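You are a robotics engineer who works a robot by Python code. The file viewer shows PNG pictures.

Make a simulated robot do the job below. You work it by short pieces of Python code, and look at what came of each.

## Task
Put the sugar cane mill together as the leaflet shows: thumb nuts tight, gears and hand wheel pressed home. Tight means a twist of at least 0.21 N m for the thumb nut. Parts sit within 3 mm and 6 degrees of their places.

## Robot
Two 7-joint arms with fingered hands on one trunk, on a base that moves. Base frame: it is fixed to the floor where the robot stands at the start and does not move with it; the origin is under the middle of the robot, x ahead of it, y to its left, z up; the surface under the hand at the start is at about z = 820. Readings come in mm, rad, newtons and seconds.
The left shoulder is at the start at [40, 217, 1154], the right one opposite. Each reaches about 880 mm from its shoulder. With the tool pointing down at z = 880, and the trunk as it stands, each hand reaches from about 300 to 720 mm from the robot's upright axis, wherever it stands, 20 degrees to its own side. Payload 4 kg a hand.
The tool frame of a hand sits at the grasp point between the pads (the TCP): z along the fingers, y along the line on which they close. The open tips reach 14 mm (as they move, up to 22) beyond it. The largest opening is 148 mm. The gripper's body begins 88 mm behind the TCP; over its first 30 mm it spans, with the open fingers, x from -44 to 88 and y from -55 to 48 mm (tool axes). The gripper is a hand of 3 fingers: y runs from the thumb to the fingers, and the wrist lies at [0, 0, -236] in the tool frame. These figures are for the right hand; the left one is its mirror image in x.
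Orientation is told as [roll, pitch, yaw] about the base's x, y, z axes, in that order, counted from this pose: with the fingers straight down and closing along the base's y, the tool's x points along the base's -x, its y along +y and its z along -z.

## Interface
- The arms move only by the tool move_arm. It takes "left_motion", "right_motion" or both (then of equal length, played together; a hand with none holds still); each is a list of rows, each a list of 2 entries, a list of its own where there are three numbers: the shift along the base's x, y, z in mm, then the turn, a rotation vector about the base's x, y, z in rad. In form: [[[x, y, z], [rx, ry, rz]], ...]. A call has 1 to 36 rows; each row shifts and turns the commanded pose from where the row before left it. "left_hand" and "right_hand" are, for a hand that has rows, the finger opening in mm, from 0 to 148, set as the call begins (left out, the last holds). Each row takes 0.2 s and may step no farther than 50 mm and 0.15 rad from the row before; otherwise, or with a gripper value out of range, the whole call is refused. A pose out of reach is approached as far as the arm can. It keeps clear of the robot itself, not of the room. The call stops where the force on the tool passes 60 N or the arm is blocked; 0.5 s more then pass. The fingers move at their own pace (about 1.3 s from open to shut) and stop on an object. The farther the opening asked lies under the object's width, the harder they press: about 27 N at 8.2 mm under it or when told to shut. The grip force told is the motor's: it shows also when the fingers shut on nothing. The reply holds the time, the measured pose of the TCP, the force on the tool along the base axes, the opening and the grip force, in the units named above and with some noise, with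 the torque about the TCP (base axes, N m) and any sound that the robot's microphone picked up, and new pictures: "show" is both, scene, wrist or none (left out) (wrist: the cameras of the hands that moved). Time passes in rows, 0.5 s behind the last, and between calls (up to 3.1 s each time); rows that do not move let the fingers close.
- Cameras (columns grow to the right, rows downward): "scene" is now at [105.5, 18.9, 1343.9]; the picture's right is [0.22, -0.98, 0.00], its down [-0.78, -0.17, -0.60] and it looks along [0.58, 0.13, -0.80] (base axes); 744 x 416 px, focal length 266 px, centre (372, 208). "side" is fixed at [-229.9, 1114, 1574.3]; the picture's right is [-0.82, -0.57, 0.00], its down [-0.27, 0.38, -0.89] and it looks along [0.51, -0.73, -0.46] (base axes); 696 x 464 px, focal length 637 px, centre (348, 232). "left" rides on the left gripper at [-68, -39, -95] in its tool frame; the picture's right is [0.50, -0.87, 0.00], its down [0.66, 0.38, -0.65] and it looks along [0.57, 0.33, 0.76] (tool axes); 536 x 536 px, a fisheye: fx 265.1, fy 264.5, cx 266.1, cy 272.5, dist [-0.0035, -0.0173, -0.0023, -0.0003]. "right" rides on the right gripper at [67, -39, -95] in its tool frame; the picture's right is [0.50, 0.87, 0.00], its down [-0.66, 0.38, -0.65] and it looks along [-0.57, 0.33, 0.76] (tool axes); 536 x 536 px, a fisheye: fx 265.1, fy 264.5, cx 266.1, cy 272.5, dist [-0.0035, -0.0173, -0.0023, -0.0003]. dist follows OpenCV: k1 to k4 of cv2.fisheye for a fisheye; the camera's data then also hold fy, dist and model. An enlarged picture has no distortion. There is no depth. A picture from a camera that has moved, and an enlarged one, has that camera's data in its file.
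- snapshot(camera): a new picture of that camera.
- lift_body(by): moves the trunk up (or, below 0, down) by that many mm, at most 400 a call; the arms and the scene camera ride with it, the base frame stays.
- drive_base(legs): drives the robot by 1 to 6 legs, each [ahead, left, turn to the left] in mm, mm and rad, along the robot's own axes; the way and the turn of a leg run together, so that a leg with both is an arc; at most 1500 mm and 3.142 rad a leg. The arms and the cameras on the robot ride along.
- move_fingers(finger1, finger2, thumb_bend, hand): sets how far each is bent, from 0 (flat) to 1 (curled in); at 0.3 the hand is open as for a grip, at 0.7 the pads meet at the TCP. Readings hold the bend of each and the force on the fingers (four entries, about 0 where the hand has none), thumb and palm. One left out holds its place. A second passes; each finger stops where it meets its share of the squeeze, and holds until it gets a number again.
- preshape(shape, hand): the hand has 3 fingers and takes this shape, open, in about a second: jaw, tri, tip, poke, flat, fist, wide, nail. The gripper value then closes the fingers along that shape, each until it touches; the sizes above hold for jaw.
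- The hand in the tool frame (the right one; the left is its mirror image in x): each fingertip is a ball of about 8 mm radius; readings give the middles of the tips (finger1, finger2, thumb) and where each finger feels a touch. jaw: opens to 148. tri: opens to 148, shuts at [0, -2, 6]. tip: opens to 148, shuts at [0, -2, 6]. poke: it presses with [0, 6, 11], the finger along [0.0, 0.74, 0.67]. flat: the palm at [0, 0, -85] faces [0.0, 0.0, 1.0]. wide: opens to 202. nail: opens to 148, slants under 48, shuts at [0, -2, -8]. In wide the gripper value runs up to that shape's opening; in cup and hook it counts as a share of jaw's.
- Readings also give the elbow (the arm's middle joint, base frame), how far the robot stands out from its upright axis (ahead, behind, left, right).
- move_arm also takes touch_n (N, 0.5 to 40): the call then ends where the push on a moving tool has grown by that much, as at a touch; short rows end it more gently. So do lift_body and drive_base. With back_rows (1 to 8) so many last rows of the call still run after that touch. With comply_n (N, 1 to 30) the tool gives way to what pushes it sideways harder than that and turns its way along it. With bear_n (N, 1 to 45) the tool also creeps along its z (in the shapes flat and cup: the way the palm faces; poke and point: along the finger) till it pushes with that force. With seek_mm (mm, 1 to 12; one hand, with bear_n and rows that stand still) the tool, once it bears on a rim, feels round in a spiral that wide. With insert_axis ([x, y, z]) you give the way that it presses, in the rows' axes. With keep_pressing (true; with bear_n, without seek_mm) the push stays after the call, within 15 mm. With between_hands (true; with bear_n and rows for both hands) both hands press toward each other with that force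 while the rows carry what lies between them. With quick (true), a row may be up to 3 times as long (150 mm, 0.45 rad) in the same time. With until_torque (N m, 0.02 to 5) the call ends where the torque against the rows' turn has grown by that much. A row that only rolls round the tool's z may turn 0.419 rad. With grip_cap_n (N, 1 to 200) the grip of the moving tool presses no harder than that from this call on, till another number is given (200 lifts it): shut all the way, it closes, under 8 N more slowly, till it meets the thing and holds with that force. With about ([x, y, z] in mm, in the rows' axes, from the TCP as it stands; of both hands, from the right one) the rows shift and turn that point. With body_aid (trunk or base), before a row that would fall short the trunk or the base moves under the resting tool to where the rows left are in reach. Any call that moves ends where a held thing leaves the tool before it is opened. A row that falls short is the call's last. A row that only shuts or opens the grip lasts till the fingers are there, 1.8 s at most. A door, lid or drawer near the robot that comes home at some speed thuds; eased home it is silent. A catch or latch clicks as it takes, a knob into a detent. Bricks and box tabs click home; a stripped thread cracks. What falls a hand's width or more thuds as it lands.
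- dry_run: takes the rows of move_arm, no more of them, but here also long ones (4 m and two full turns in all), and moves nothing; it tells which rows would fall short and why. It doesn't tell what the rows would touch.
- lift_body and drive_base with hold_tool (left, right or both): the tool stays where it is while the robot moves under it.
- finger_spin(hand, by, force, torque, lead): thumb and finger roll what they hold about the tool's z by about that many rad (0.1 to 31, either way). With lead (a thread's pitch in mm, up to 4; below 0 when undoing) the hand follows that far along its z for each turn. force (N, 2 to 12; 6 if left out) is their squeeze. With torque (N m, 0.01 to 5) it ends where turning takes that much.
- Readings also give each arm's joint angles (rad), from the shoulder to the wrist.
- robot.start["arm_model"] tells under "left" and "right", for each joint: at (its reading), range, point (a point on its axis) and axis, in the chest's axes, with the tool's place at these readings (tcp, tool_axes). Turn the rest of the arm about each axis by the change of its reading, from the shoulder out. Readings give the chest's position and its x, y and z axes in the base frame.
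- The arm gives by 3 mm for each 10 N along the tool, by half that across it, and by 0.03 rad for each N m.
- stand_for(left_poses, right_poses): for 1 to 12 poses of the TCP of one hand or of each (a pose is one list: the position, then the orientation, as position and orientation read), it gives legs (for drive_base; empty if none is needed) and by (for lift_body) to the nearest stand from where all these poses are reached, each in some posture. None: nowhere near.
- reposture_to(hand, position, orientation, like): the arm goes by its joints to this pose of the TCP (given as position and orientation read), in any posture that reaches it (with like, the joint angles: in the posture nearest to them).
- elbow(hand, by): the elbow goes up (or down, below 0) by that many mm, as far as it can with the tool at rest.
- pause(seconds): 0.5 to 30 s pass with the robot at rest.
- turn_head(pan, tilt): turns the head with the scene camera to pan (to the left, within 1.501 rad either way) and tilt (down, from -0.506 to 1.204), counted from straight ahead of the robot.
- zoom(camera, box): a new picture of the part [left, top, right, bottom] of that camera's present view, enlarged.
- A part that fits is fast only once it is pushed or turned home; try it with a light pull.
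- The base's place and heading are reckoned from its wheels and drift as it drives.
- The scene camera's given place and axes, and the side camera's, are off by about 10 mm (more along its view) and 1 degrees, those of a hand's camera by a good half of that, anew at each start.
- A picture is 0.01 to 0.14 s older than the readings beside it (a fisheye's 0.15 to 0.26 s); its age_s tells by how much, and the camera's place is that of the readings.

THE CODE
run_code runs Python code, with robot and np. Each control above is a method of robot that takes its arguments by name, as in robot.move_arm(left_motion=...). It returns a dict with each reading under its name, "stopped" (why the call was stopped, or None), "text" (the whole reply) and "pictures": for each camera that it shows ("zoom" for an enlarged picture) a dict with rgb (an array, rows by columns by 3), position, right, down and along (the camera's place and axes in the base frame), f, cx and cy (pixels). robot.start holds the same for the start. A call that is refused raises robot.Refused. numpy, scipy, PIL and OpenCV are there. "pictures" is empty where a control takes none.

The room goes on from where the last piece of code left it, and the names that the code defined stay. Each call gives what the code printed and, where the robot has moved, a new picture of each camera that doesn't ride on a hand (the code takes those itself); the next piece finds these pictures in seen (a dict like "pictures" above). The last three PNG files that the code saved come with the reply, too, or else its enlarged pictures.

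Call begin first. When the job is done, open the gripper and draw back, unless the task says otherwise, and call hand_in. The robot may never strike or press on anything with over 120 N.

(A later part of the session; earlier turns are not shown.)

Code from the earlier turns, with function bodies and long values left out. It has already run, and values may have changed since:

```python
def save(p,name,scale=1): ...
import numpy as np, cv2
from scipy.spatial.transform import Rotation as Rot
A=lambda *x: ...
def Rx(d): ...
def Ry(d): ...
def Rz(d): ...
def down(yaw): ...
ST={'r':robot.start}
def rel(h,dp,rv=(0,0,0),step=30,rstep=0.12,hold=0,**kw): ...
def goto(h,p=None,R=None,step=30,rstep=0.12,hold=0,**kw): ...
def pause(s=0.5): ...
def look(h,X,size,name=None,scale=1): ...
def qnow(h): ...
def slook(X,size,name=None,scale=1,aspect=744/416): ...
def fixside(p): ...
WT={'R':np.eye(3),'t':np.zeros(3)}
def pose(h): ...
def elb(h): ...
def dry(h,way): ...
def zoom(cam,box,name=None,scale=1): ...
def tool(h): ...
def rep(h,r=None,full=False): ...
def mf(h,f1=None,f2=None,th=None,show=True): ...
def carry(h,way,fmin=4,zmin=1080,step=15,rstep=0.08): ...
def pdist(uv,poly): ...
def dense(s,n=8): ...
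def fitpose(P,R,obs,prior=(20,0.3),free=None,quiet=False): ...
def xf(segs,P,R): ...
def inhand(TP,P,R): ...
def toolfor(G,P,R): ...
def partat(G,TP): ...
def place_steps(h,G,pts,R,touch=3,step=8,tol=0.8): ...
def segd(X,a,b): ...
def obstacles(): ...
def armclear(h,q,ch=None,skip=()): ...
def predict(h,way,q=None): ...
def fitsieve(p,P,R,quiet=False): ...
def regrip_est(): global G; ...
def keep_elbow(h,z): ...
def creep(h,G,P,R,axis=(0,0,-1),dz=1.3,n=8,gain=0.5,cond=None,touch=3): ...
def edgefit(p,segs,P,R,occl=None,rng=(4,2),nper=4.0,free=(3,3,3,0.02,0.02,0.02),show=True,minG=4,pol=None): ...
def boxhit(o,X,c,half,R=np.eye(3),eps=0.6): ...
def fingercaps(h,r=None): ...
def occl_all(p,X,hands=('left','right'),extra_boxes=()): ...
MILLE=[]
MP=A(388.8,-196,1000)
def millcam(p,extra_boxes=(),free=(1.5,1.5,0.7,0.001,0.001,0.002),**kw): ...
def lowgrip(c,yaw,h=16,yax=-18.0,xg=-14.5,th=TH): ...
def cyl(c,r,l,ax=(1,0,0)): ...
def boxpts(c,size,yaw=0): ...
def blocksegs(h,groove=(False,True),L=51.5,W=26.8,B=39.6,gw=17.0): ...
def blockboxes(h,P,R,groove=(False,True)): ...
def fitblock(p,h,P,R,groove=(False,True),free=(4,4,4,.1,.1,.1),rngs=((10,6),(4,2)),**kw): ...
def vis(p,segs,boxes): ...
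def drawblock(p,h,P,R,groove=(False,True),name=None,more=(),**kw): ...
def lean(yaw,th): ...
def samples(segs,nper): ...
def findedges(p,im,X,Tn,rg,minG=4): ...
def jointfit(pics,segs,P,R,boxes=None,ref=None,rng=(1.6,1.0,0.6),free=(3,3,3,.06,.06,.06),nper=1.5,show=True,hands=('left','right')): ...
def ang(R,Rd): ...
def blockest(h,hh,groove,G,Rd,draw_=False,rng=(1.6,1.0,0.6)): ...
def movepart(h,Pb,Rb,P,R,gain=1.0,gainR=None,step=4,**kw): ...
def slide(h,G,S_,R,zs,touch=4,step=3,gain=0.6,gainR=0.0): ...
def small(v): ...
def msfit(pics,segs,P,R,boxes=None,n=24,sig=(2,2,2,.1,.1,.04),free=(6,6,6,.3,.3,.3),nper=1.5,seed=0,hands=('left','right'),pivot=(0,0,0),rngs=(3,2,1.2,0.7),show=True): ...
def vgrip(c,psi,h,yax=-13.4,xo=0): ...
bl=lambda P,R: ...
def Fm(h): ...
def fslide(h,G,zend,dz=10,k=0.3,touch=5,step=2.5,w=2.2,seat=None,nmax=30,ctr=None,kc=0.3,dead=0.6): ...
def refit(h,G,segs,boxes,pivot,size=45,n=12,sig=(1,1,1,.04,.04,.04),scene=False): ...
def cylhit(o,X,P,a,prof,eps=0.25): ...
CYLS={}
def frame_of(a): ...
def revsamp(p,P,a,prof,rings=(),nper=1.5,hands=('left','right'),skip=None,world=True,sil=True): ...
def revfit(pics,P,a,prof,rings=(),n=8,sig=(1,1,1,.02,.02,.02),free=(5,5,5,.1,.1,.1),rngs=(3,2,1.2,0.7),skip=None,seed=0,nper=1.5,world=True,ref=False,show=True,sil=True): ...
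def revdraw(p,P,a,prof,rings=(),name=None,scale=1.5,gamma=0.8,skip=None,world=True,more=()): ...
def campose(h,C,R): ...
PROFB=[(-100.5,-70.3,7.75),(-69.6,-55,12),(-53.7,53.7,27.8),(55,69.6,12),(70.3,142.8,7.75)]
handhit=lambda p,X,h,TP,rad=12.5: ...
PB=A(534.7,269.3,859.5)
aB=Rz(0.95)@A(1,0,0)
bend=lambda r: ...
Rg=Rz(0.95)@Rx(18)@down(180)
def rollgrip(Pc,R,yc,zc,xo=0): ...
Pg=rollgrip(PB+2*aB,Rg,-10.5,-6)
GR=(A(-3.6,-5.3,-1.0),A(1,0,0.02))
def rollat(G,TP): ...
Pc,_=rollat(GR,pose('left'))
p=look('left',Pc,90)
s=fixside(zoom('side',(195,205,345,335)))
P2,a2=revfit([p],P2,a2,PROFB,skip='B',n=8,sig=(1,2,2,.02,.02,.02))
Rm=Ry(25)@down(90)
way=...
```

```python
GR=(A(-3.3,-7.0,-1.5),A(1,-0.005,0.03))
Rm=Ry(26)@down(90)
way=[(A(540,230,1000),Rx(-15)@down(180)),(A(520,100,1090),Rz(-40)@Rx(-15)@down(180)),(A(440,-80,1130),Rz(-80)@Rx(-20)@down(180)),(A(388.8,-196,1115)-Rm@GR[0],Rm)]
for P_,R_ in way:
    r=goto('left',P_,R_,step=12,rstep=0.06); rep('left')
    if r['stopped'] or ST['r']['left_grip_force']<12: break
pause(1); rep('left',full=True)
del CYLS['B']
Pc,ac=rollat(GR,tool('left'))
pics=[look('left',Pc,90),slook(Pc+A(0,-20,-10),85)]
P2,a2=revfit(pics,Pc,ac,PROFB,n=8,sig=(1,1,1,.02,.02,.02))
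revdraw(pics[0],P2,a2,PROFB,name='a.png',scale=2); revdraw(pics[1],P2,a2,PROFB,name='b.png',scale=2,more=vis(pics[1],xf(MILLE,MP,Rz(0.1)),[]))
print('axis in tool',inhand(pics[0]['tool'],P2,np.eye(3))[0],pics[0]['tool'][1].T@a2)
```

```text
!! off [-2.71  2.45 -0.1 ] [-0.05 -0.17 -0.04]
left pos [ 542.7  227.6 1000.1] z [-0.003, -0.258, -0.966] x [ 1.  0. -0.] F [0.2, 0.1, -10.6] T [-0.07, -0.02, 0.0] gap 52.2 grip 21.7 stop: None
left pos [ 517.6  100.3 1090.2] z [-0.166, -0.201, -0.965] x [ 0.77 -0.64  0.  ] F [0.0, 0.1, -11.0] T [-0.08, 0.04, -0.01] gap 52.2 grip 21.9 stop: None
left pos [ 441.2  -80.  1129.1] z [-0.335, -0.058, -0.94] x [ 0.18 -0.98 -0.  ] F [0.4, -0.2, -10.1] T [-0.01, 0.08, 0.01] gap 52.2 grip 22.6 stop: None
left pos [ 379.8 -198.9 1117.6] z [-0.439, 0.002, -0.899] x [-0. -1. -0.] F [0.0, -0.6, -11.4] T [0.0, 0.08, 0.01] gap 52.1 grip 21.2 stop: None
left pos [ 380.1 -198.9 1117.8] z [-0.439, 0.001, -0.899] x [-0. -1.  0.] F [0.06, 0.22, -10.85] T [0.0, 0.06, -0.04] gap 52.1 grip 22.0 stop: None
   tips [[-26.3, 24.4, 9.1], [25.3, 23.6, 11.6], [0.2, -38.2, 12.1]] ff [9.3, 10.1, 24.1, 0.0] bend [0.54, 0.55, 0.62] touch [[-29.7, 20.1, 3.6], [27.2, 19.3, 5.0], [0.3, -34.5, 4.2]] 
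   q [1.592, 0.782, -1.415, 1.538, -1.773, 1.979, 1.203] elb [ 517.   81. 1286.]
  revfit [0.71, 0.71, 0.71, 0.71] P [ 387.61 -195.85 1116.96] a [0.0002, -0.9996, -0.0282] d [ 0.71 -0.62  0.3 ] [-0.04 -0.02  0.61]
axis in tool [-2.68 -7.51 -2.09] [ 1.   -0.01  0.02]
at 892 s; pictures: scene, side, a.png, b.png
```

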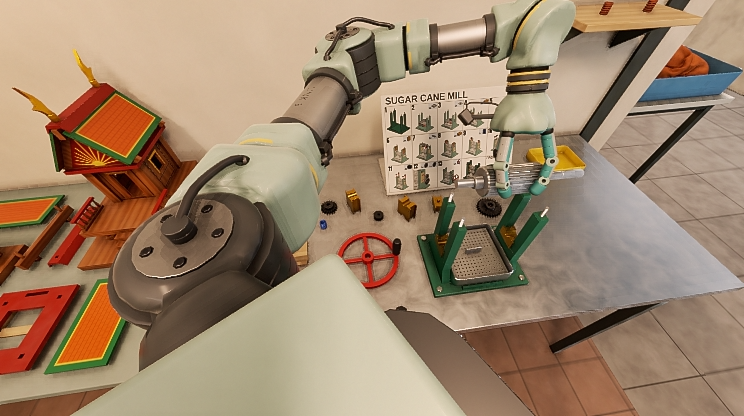

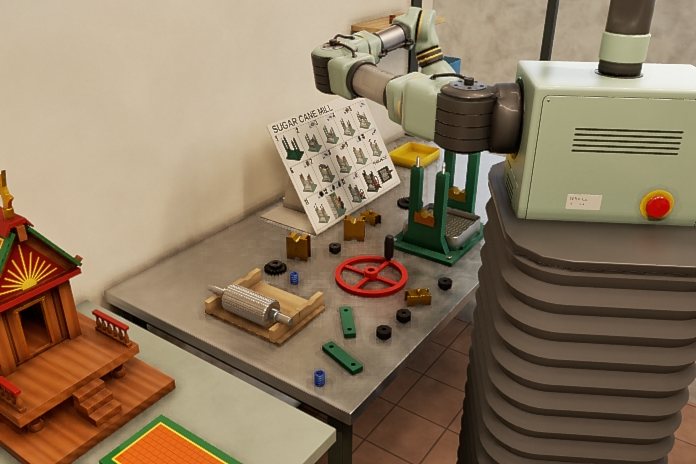

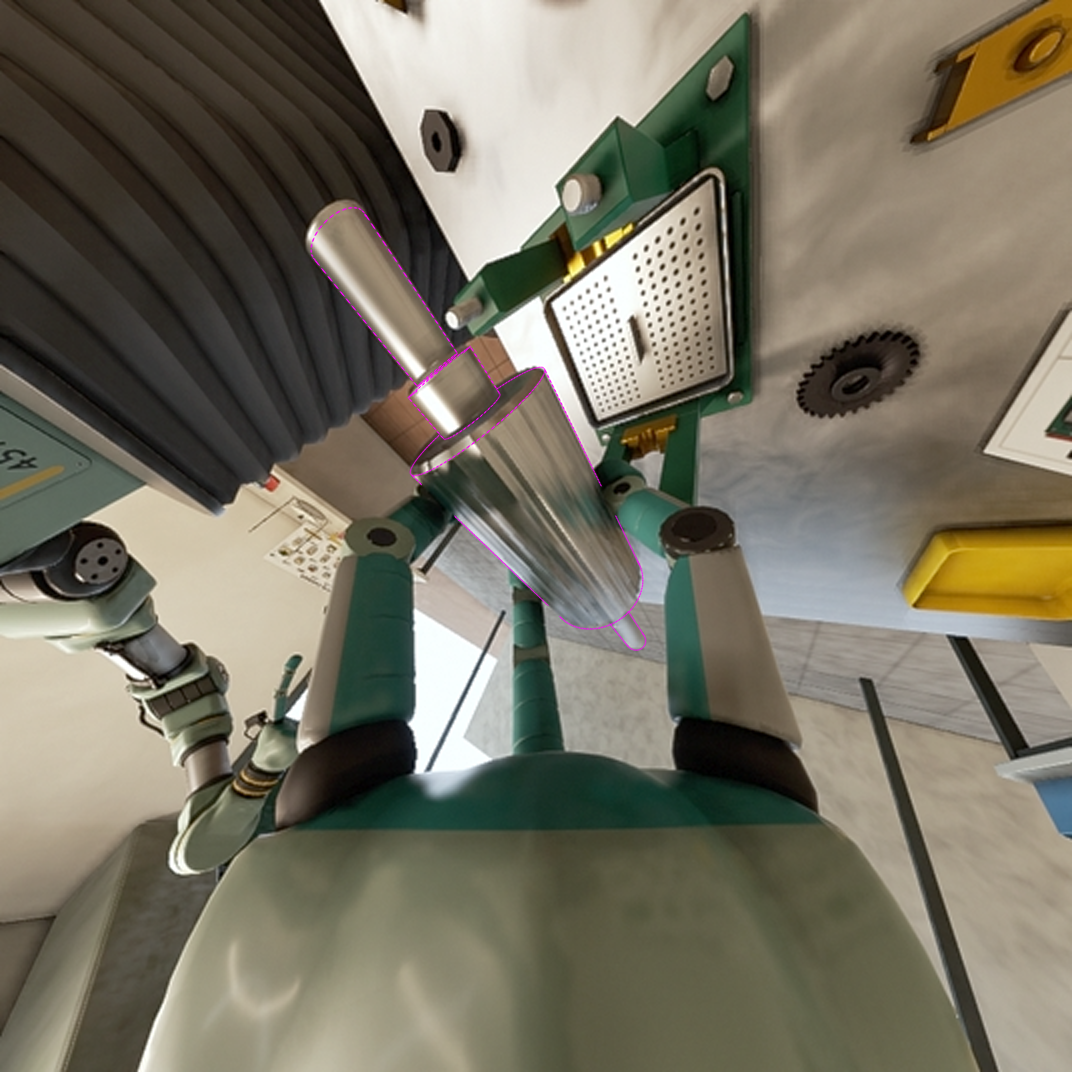

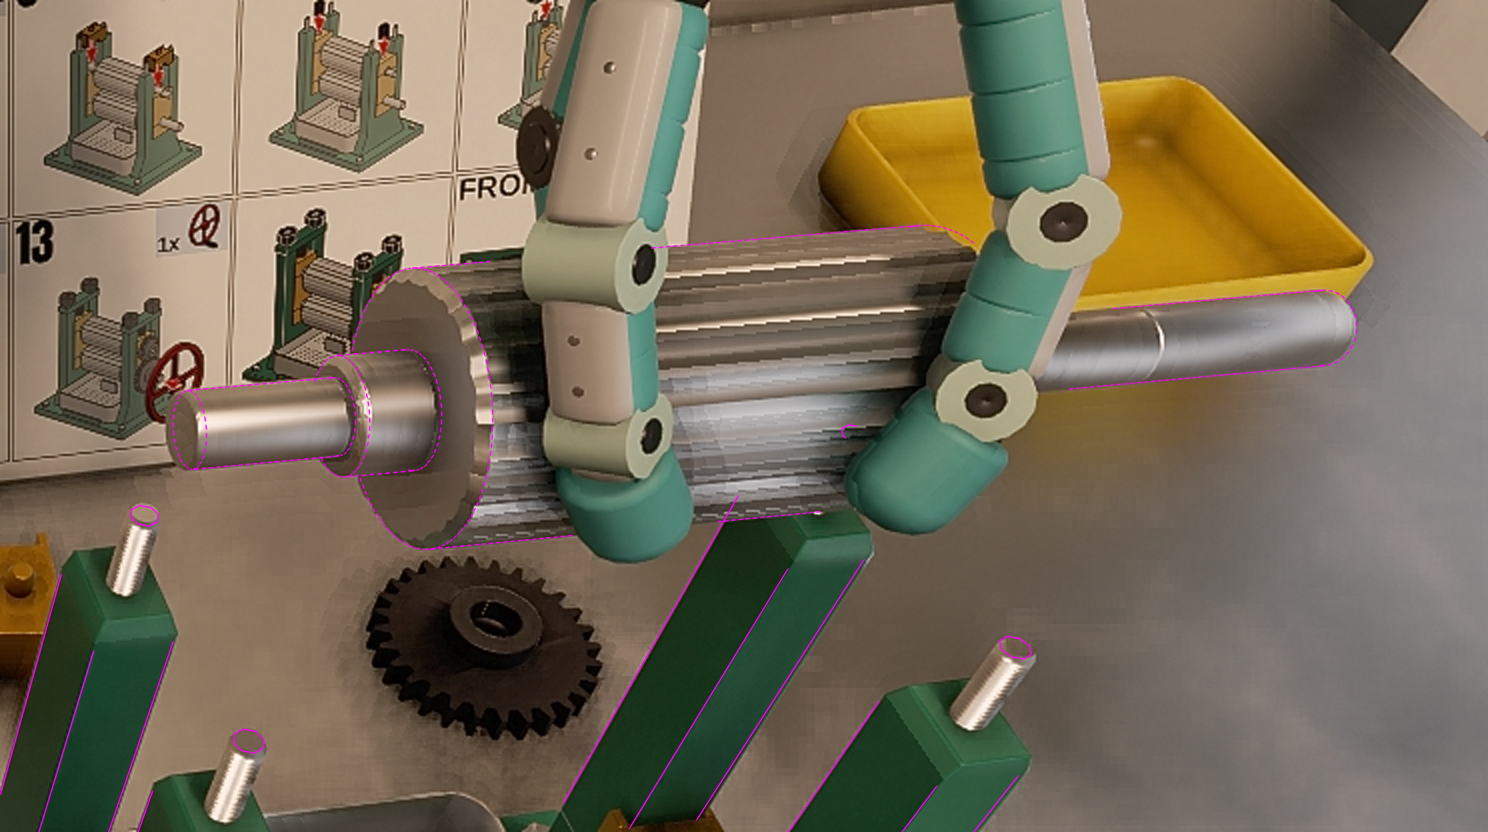

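```python
src='''
def rollat(G,TP): return TP[0]+TP[1]@G[0],TP[1]@G[1]/np.linalg.norm(G[1])
def rotto(a,b):
    a=A(a)/np.linalg.norm(a); b=A(b)/np.linalg.norm(b); v=np.cross(a,b); s=np.linalg.norm(v)
    return np.eye(3) if s<1e-9 else Rot.from_rotvec(v/s*np.arctan2(s,a@b)).as_matrix()
def moverev(h,Pb,ab,P,a,gain=1.0,gainR=1.0,**kw): return movepart(h,Pb,np.eye(3),P,rotto(ab,a),gain=gain,gainR=gainR,**kw)
def rollest(h,G,prof,draw_=False,size=85,n=5,more=(),tie=True):
    pause(); Pc,ac=rollat(G,tool(h))
    pics=[look(h,Pc,size+5),slook(Pc+A(0,-15,0),size)]
    if tie:
        CYLS['tmp']=(Pc,ac,prof); _o=globals()['occl_all']
        globals()['occl_all']=lambda p,X,**k:_o(p,X,**k)|np.any([cylhit(A(p['position']),X,A(c[0]),A(c[1]),[(a-1,b+1,r+1.5) for a,b,r in c[2]]) for c in CYLS.values()],axis=0)
        try: pics=[millcam(p,show=False) for p in pics]
        finally: globals()['occl_all']=_o; del CYLS['tmp']
    P2,a2=revfit(pics,Pc,ac,prof,n=n,sig=(.8,.8,.8,.01,.01,.01),rngs=(2,1.2,0.7))
    if draw_:
        revdraw(pics[0],P2,a2,prof,name='a.png',scale=2,more=vis(pics[0],xf(MILLE,MP,Rz(0.1)),[])); revdraw(pics[1],P2,a2,prof,name='b.png',scale=2,more=list(more))
    TP=pics[0]['tool']; return P2,a2,(TP[1].T@(P2-TP[0]),TP[1].T@a2),pics
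AY=Rz(0.1)@A(0,-1,0)
'''
open('lib14.py','w').write(src); exec(src)
GR=(inhand(pics[0]['tool'],P2,np.eye(3))[0],pics[0]['tool'][1].T@a2)
CR=A(388.4,-195.7,0)
moverev('left',P2,a2,CR+A(0,0,1075),AY,step=6); pause(); rep('left')
for z in(1030,990,950):
    Pc,ac=rollat(GR,tool('left')); r=moverev('left',Pc,ac,CR+A(0,0,z),AY,gain=0.7,gainR=0.5,step=5,touch_n=4); pause(); rep('left'); print(rollat(GR,tool('left')),armclear('left',qnow('left')),elb('left'))
    if r['stopped']: break
P2,a2,GR2,pics=rollest('left',GR,PROFB,True); print(GR,GR2)
s=fixside(zoom('side',(370,110,520,250))); save(s,'c.png',1.5)
```

```text
left pos [ 381.1 -198.9 1071.8] z [-0.44, -0.024, -0.898] x [-0.   -1.    0.03] F [0.27, -0.22, -10.74] T [0.02, 0.11, -0.01] gap 52.1 grip 21.8 stop: None
left pos [ 381.5 -200.3 1033.6] z [-0.44, -0.024, -0.898] x [-0.   -1.    0.03] F [-0.08, -0.16, -11.03] T [0.06, 0.1, 0.02] gap 52.1 grip 22.1 stop: None
(array([ 389.09, -197.45, 1032.35]), array([ 0., -1.,  0.])) [(43, 'cam', 'mill'), (78, 'palm', 'mill'), (119, 'wrist', 'mill')] [ 517.48   90.21 1238.5 ]
left pos [ 381.3 -198.4  989.7] z [-0.44, -0.024, -0.898] x [-0.   -1.    0.03] F [-0.15, -0.17, -10.5] T [0.02, 0.09, -0.03] gap 52.1 grip 21.9 stop: None
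(array([ 388.96, -195.3 ,  988.97]), array([-0., -1.,  0.])) [(22, 'cam', 'mill'), (48, 'palm', 'mill'), (83, 'wrist', 'mill')] [ 513.27   90.67 1214.8 ]
left pos [ 380.1 -199.4  953.3] z [-0.44, -0.024, -0.898] x [-0.   -1.    0.03] F [0.4, 0.06, -11.26] T [-0.01, 0.09, 0.01] gap 52.1 grip 21.4 stop: None
(array([ 387.55, -196.12,  951.34]), array([-0., -1.,  0.])) [(6, 'cam', 'mill'), (34, 'palm', 'mill'), (58, 'wrist', 'mill')] [ 512.8    88.07 1194.1 ]
  revfit [0.71, 0.71, 0.7, 0.7] P [ 387.28 -195.15  951.18] a [0.0046, -1.0, -0.0056] d [-0.32  0.97 -0.16] [ 0.33 -0.    0.31]
(array([-2.68, -7.51, -2.09]), array([ 1.  , -0.01,  0.02])) (array([-2.79, -7.42, -1.85]), array([ 1.  , -0.01,  0.03]))
at 903 s; pictures: scene, side, a.png, b.png, c.png
```

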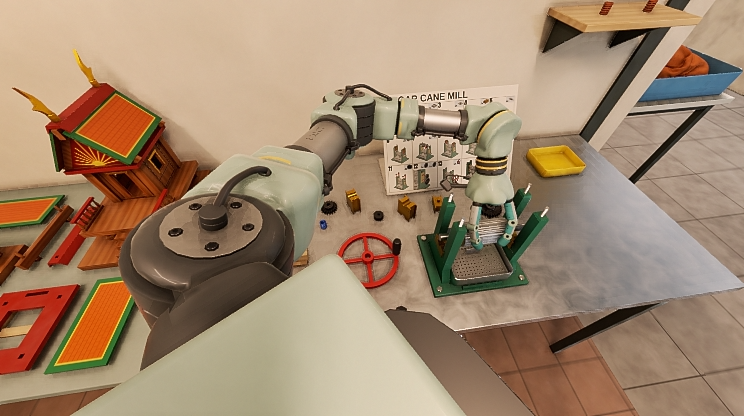

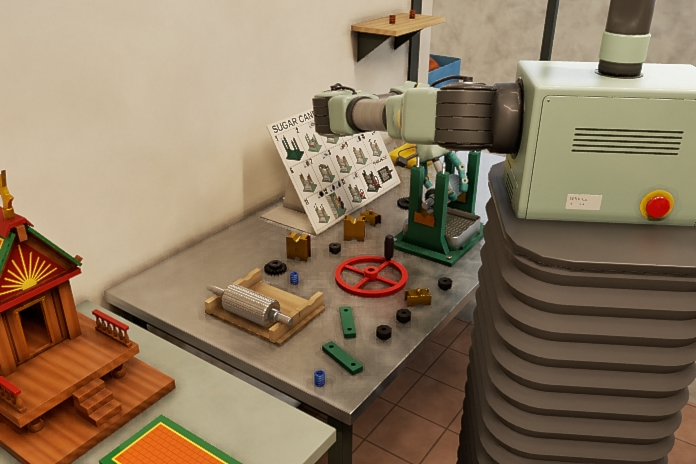

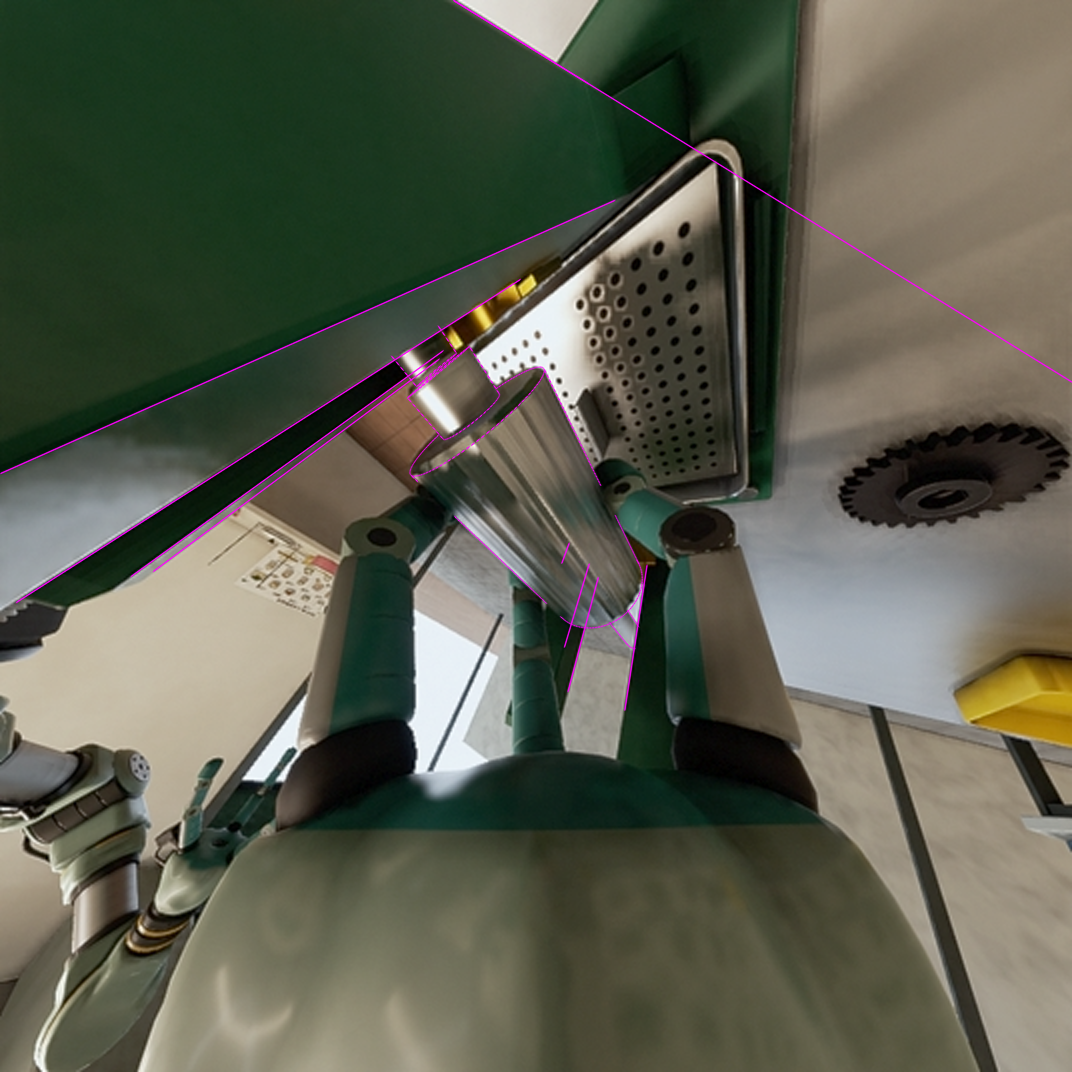

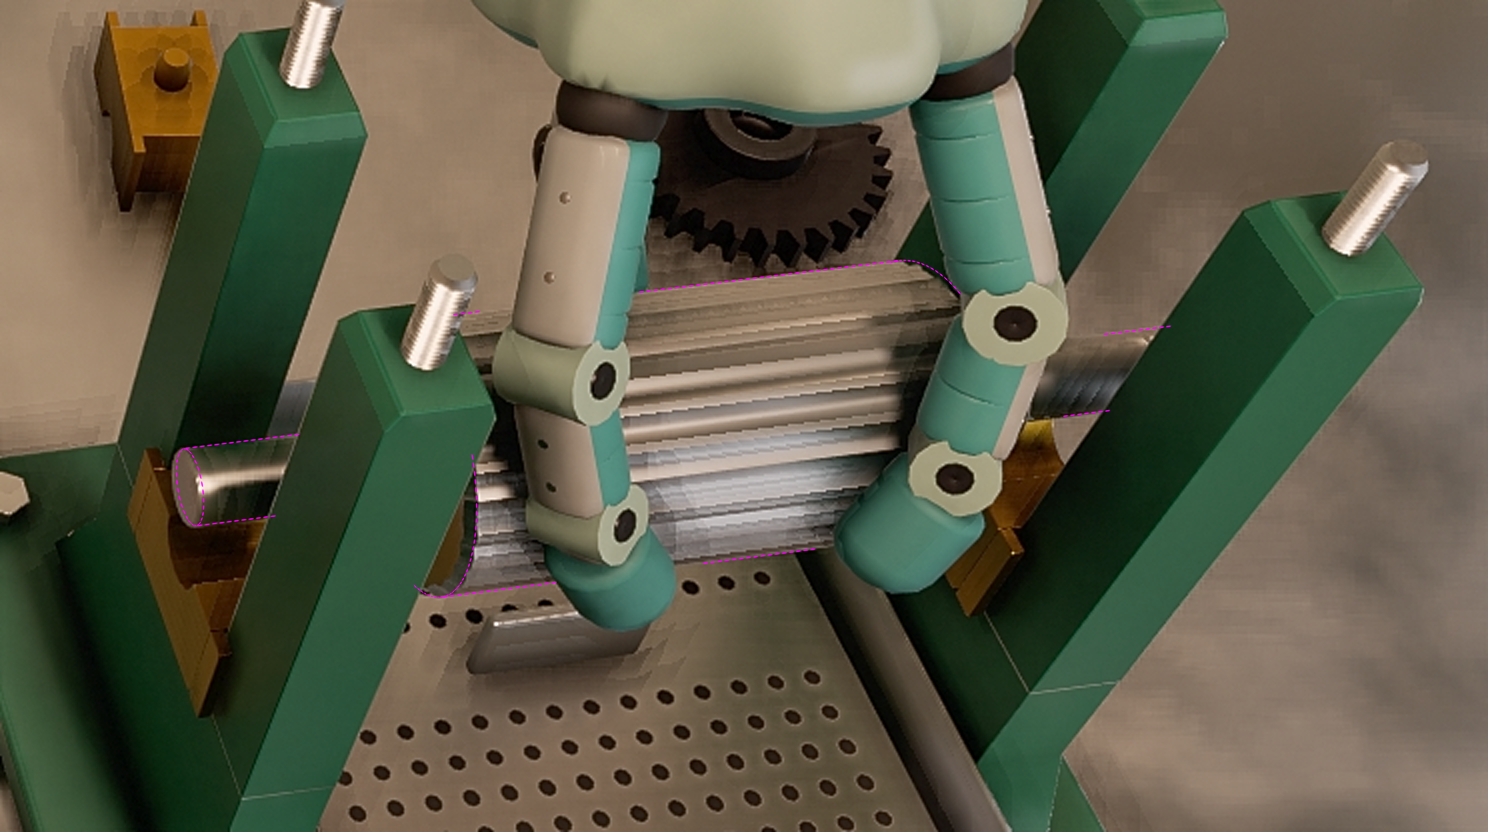

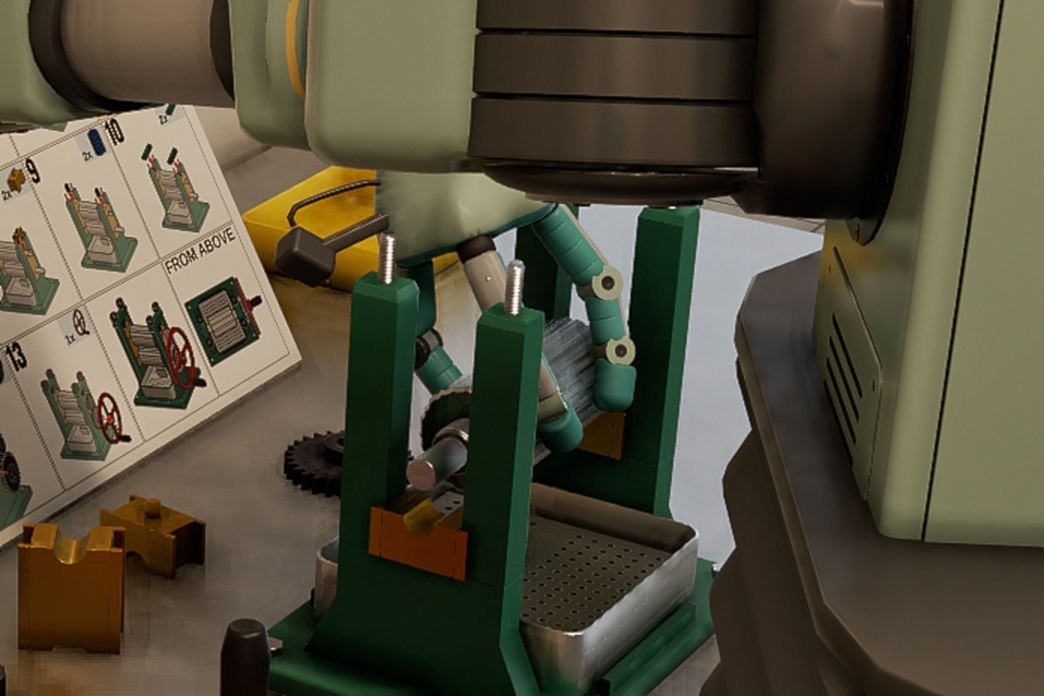

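```python
GR=GR2
moverev('left',P2,a2,CR+A(0,0,941),AY,gain=0.9,step=3,touch_n=4)
P2,a2,GR2,pics=rollest('left',GR,PROFB,False,n=3)
moverev('left',P2,a2,CR+A(0,0,937),AY,gain=0.8,gainR=0.7,step=2,touch_n=4)
P2,a2,GR2,pics=rollest('left',GR,PROFB,False,n=3); rep('left')
for i in range(10):
    r=rel('left',(0,0,-1.8),step=1.8,touch_n=4); pause(0.6); F_=Fm('left'); Pc,ac=rollat(GR,tool('left'))
    print(Pc,F_,WT['R']@A(ST['r']['left_torque']),r['stopped'] is not None)
    if F_[2]>-7: break
P2,a2,GR2,pics=rollest('left',GR,PROFB,True,n=3)
s=fixside(zoom('side',(400,170,480,235))); save(s,'c.png',1.5)
```

```text
revfit [0.68, 0.67, 0.62] P [ 389.16 -195.15  939.77] a [0.001, -1.0, 0.0077] d [-0.32  0.27  0.36] [-0.27  0.    0.18]
  revfit [0.66, 0.66, 0.58] P [ 387.57 -196.42  938.27] a [0.0038, -1.0, -0.0082] d [ 0.    0.44 -0.12] [-0.01 -0.    0.35]
left pos [ 380.5 -199.2  939.9] z [-0.436, -0.024, -0.9] x [-0.   -1.    0.03] F [-0.18, 0.45, -11.07] T [0.04, 0.07, -0.03] gap 52.1 grip 21.6 stop: None
[ 388.74 -196.24  935.1 ] [ -0.04   0.16 -11.1 ] [-0.    0.11  0.01] False
[ 389.41 -196.02  934.3 ] [  0.23  -0.23 -10.76] [0.02 0.06 0.  ] False
[ 387.81 -196.63  931.81] [  0.05  -0.22 -10.52] [0.01 0.07 0.  ] False
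[ 388.6  -196.1   929.93] [  0.57  -0.34 -10.77] [ 0.01  0.03 -0.02] False
[ 389.18 -196.7   929.12] [ -0.02  -0.57 -10.39] [0.04 0.08 0.02] False
[ 389.28 -196.04  925.66] [ -0.41  -0.12 -10.61] [0.03 0.11 0.  ] False
[ 389.74 -196.78  924.64] [  0.32   0.21 -10.69] [-0.03  0.11  0.01] False
[ 389.91 -196.93  924.37] [-0.18  0.6  -7.11] [-0.02  0.09  0.  ] False
   >> stopped in row 1 (left hand): the force on the tool changed by as much as was asked; the commanded pose now lies on the row's line, as far along as the tool got
[ 390.02 -196.92  924.36] [-0.96  0.76 -7.3 ] [-0.02  0.06  0.  ] True
[ 390.02 -196.97  924.26] [-0.77  1.32 -6.1 ] [ 0.01  0.11 -0.04] False
  revfit [0.67, 0.67, 0.57] P [ 389.38 -196.34  924.5 ] a [0.0038, -1.0, -0.006] d [-0.65  0.63  0.25] [-0.17 -0.    0.36]
at 920 s; pictures: scene, side, a.png, b.png, c.png
```

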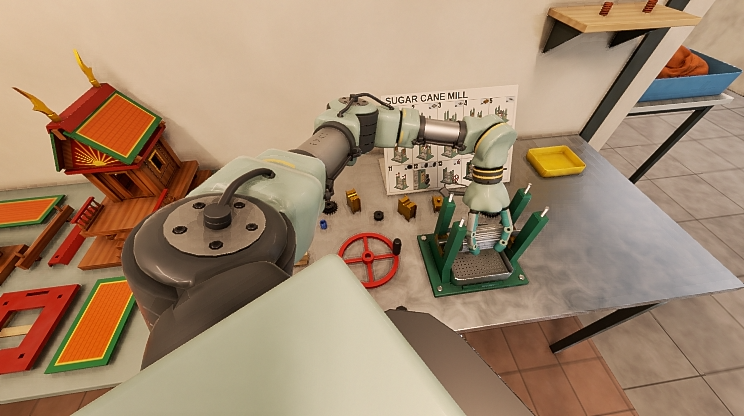

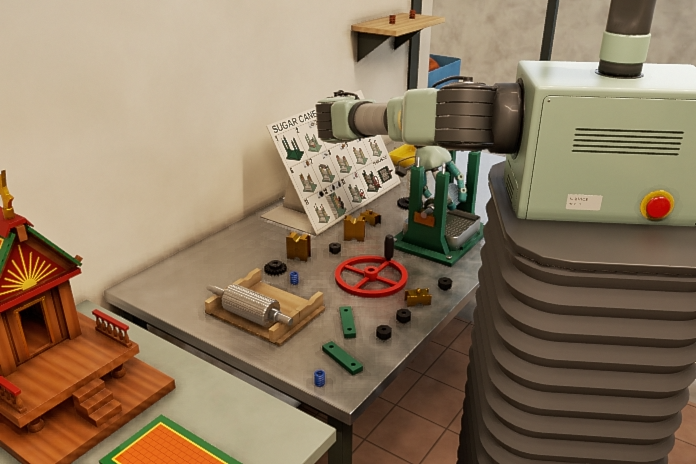

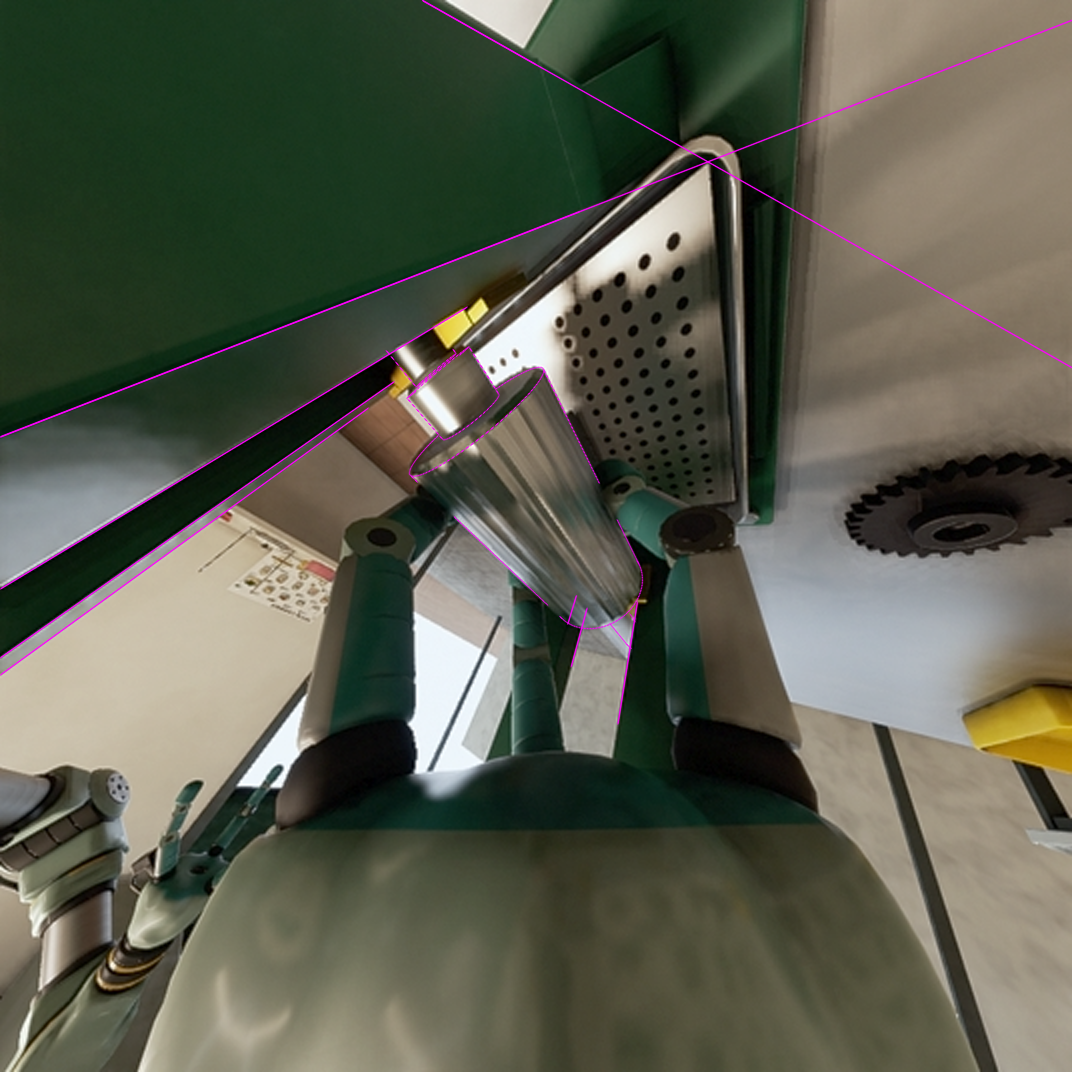

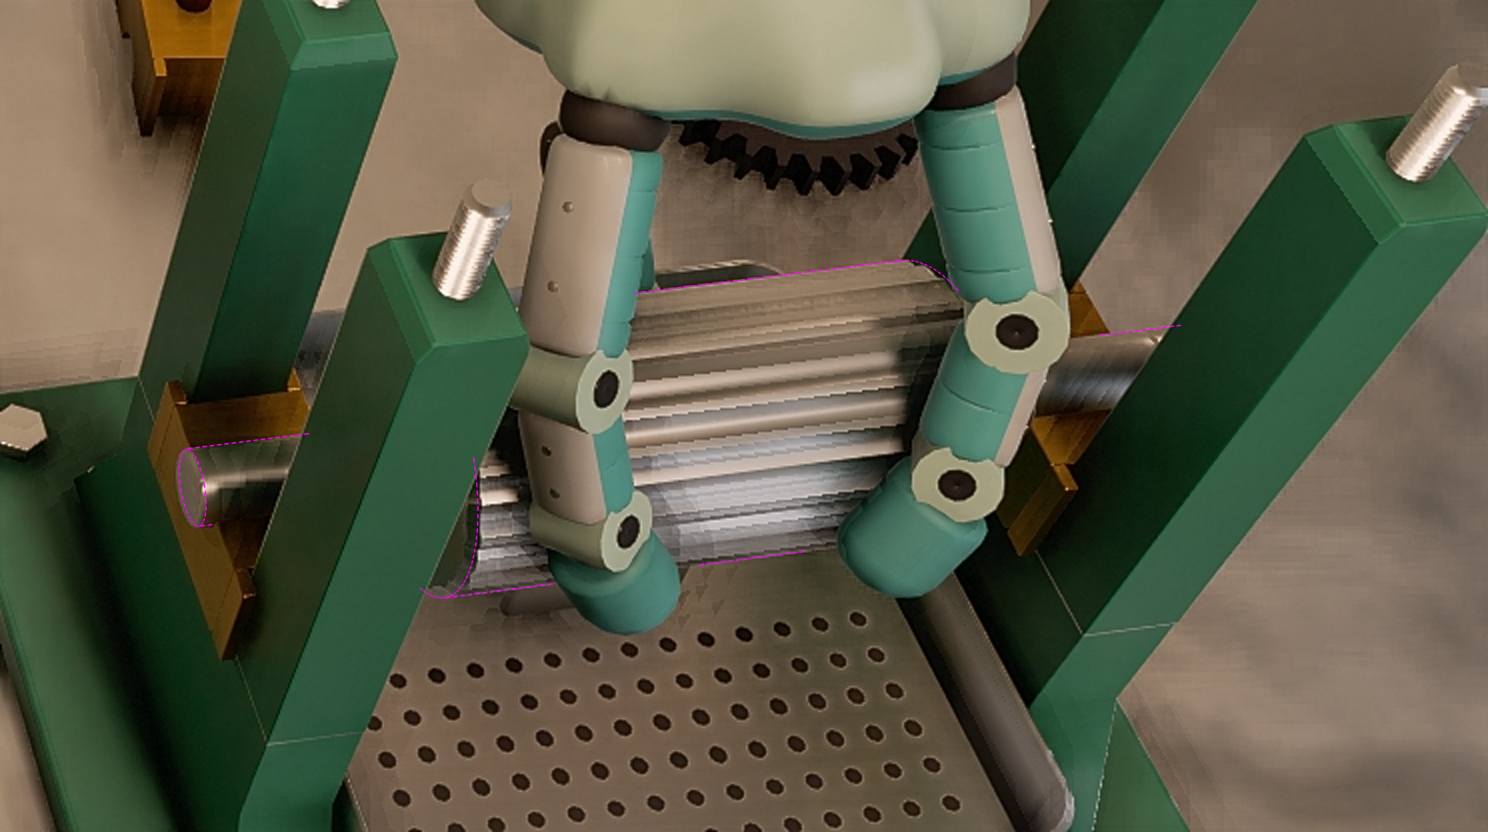

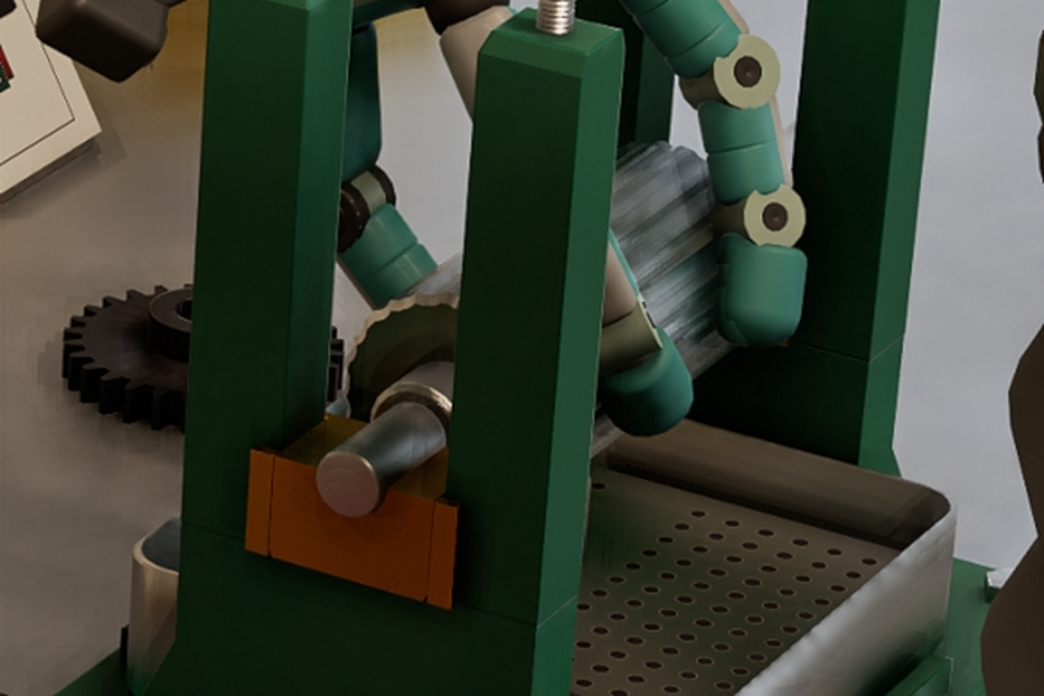

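```python
r=rel('left',(-0.3,0.3,-1.6),step=2); pause(); rep('left')
mf('left',bend(55),bend(55),bend(53)); pause(); rep('left',full=True)
Rn=pose('left')[1]
r=rel('left',-Rn[:,2]*45,step=5,touch_n=3); pause(); rep('left')
if not r['stopped']:
    r=rel('left',(0,0,60),step=10,touch_n=4); r=rel('left',(0,0,90),step=20); pause(); rep('left')
RL=A(388.6,-196.2,924.5)
pics=[look('left',RL,100),slook(RL+A(0,-15,0),85)]
P2,a2=revfit(pics,RL,AY,PROFB,n=4,sig=(.8,.8,.8,.01,.01,.01),rngs=(2,1.2,0.7))
revdraw(pics[0],P2,a2,PROFB,name='a.png',scale=1.6); revdraw(pics[1],P2,a2,PROFB,name='b.png',scale=2)
CYLS['B']=(P2,a2,PROFB)
```

```text
left pos [ 381.5 -200.2  925.5] z [-0.436, -0.025, -0.9] x [-0.   -1.    0.03] F [1.01, 0.63, -1.34] T [-0.01, -0.02, 0.02] gap 51.7 grip 21.1 stop: None
  fingers [[-48.5, 28.3, 5.4], [47.6, 28.1, 6.1], [-0.2, -55.1, 6.0]] [0.44, 0.44, 0.44] [0.0, 0.1, 0.0, 0.0, 0.0, 0.1] None grip 0.0
left pos [ 381.4 -198.9  923.6] z [-0.436, -0.025, -0.9] x [-0.   -1.    0.03] F [-0.48, 0.12, -0.08] T [-0.01, 0.0, 0.04] gap 80.8 grip 0.0 stop: None
   tips [[-48.5, 28.3, 5.4], [47.6, 28.1, 6.1], [-0.2, -55.1, 6.0]] ff [0.1, 0.1, 0.1, 0.1] bend [0.44, 0.44, 0.44] touch None 
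   q [1.218, 0.756, -1.431, 1.471, -1.847, 1.606, 1.196] elb [ 504.   84. 1182.]
left pos [ 400.7 -198.2  962.3] z [-0.435, -0.024, -0.9] x [ 0.   -1.    0.03] F [-0.45, -0.32, 0.24] T [0.0, 0.03, 0.01] gap 80.7 grip 0.0 stop: None
left pos [ 402.7 -197.5 1112.6] z [-0.437, -0.025, -0.899] x [-0.   -1.    0.03] F [0.51, 0.22, 0.4] T [0.0, -0.03, -0.02] gap 80.7 grip 0.0 stop: None
  revfit [0.72, 0.72, 0.72, 0.57] P [ 389.43 -196.07  924.78] a [-0.0007, -1.0, -0.0007] d [0.83 0.13 0.28] [ 0.04  0.   -0.14]
at 931 s; pictures: scene, side, a.png, b.png
```

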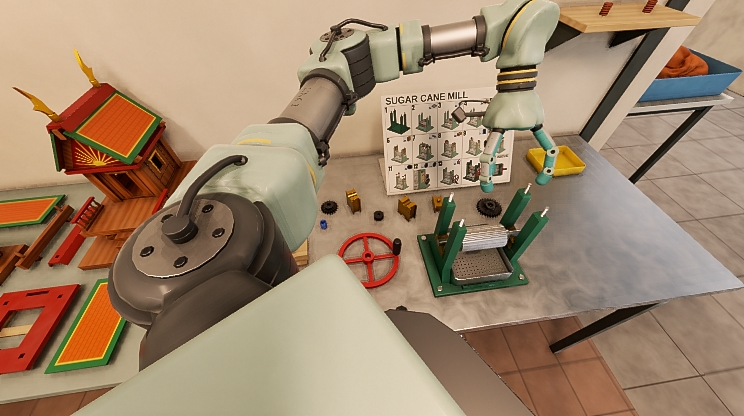

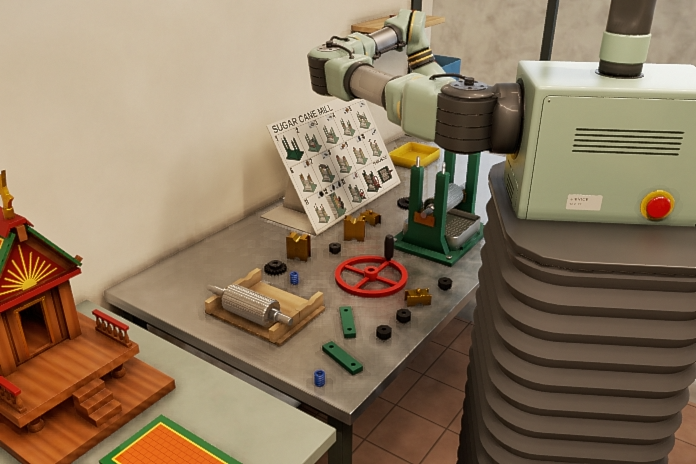

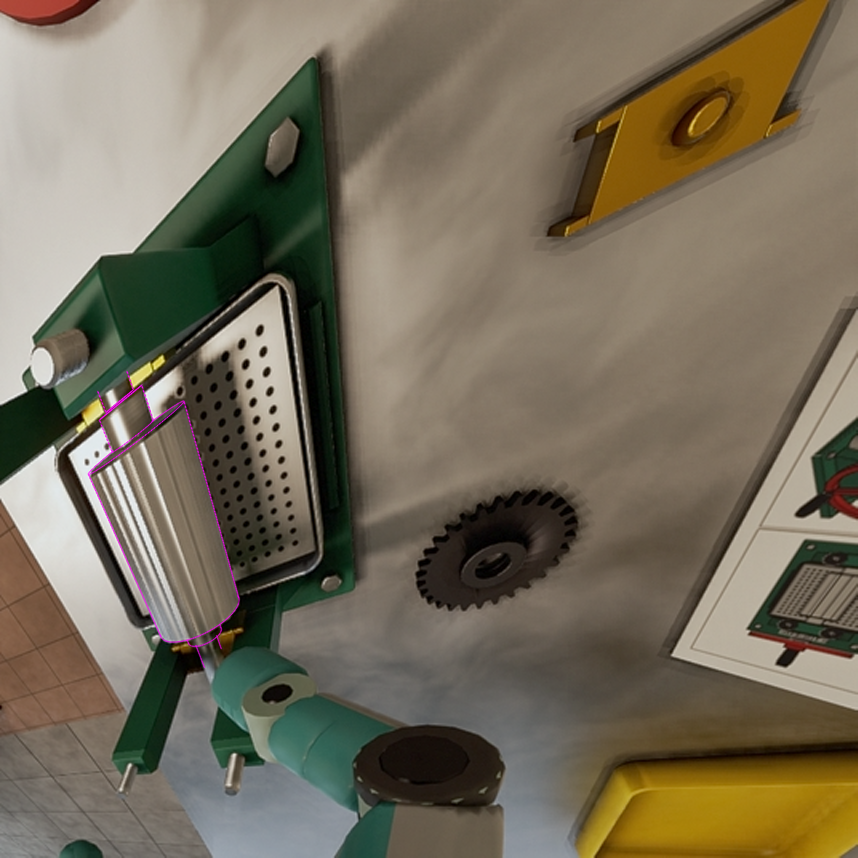

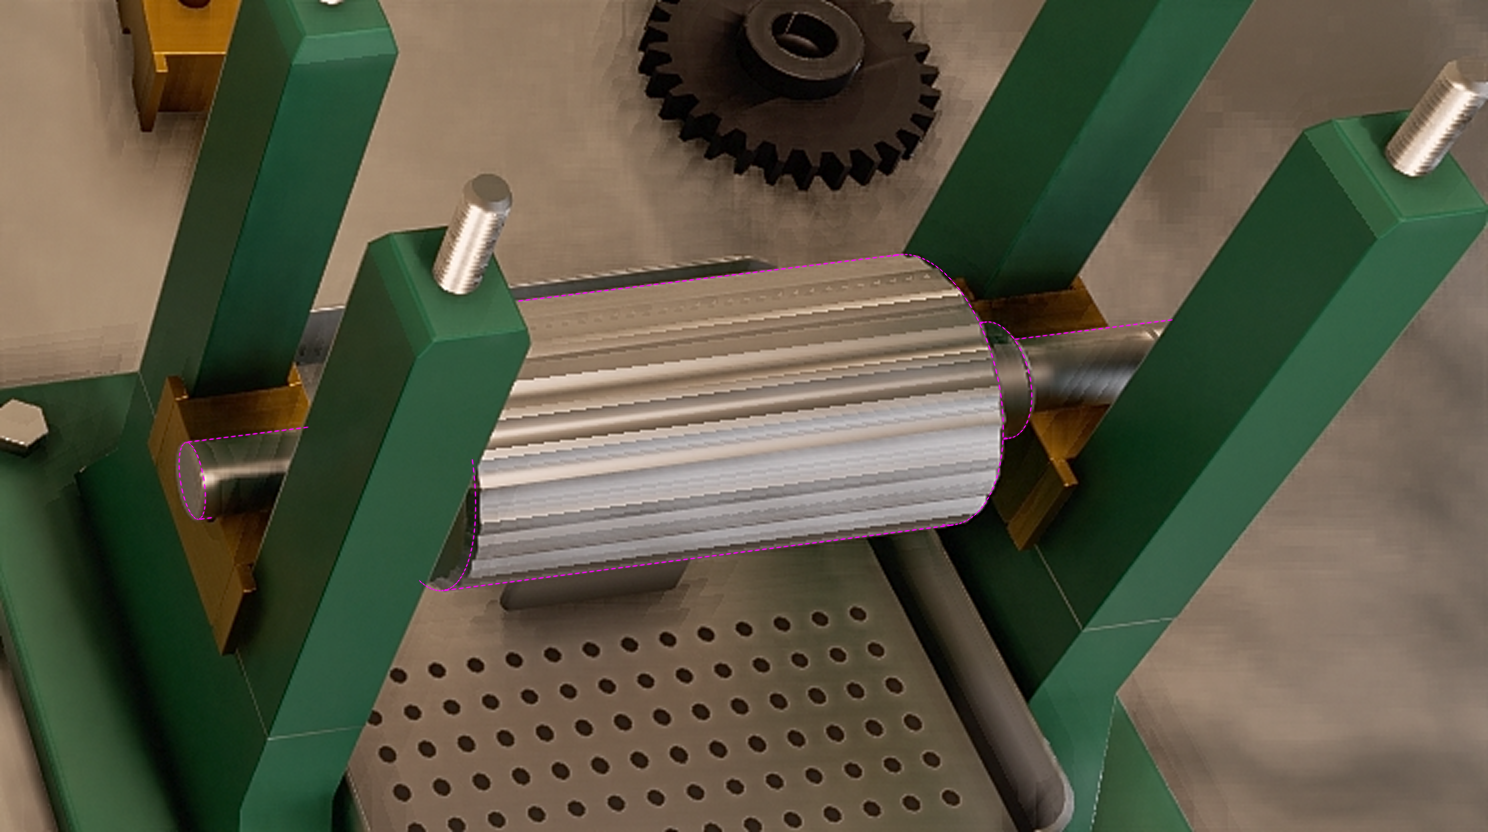

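```python
MID=(True,True); HM=58.3
M2=A(566.3,-66.3,820.8); yM2=29.1
Pg,Rg=vgrip(M2,yM2,46,yax=-13.0)
goto('left',A(470,-130,1110),down(60)); 
zoom('scene',(385,88,520,200),'c.png',2)
goto('left',Pg+A(0,0,60),Rg); mf('left',0.61,0.61,0.49); pause(); print(elb('left'),armclear('left',qnow('left')))
pics=[look('left',M2+A(0,0,30),55),slook(M2+A(0,0,30),55)]
bm=lambda P,R:blockboxes(HM,P,R,MID)
Pb,Rb=msfit(pics,blocksegs(HM,MID),M2,Rz(yM2),boxes=bm,n=6,sig=(1,1,0.1,.001,.001,.02),free=(4,4,0.5,.003,.003,.1))
print(Pb,ang(Rb,np.eye(3)))
drawblock(pics[0],HM,Pb,Rb,MID,'a.png',gamma=0.7,scale=1.5); drawblock(pics[1],HM,Pb,Rb,MID,'b.png',scale=1.5);
```

```text
fingers [[-22.0, 12.4, 5.0], [22.6, 11.7, 5.4], [1.0, -46.4, 5.6]] [0.61, 0.61, 0.49] [0.0, 0.0, 0.1, 0.1, 0.1, 0.0] None grip 0.1
[ 536.22  216.29 1251.3 ] [(87, 'palm', 'mill'), (99, 'cam', 'leaf'), (108, 'wrist', 'mill')]
  msfit [np.float64(0.64), np.float64(0.64), np.float64(0.64), np.float64(0.64), np.float64(0.64)] d [-0.67  0.58 -0.35] [-0.11  0.14  0.35]
[565.63 -65.72 820.45] [-0.08  0.16 29.45]
at 938 s; pictures: scene, side, c.png, a.png, b.png
```

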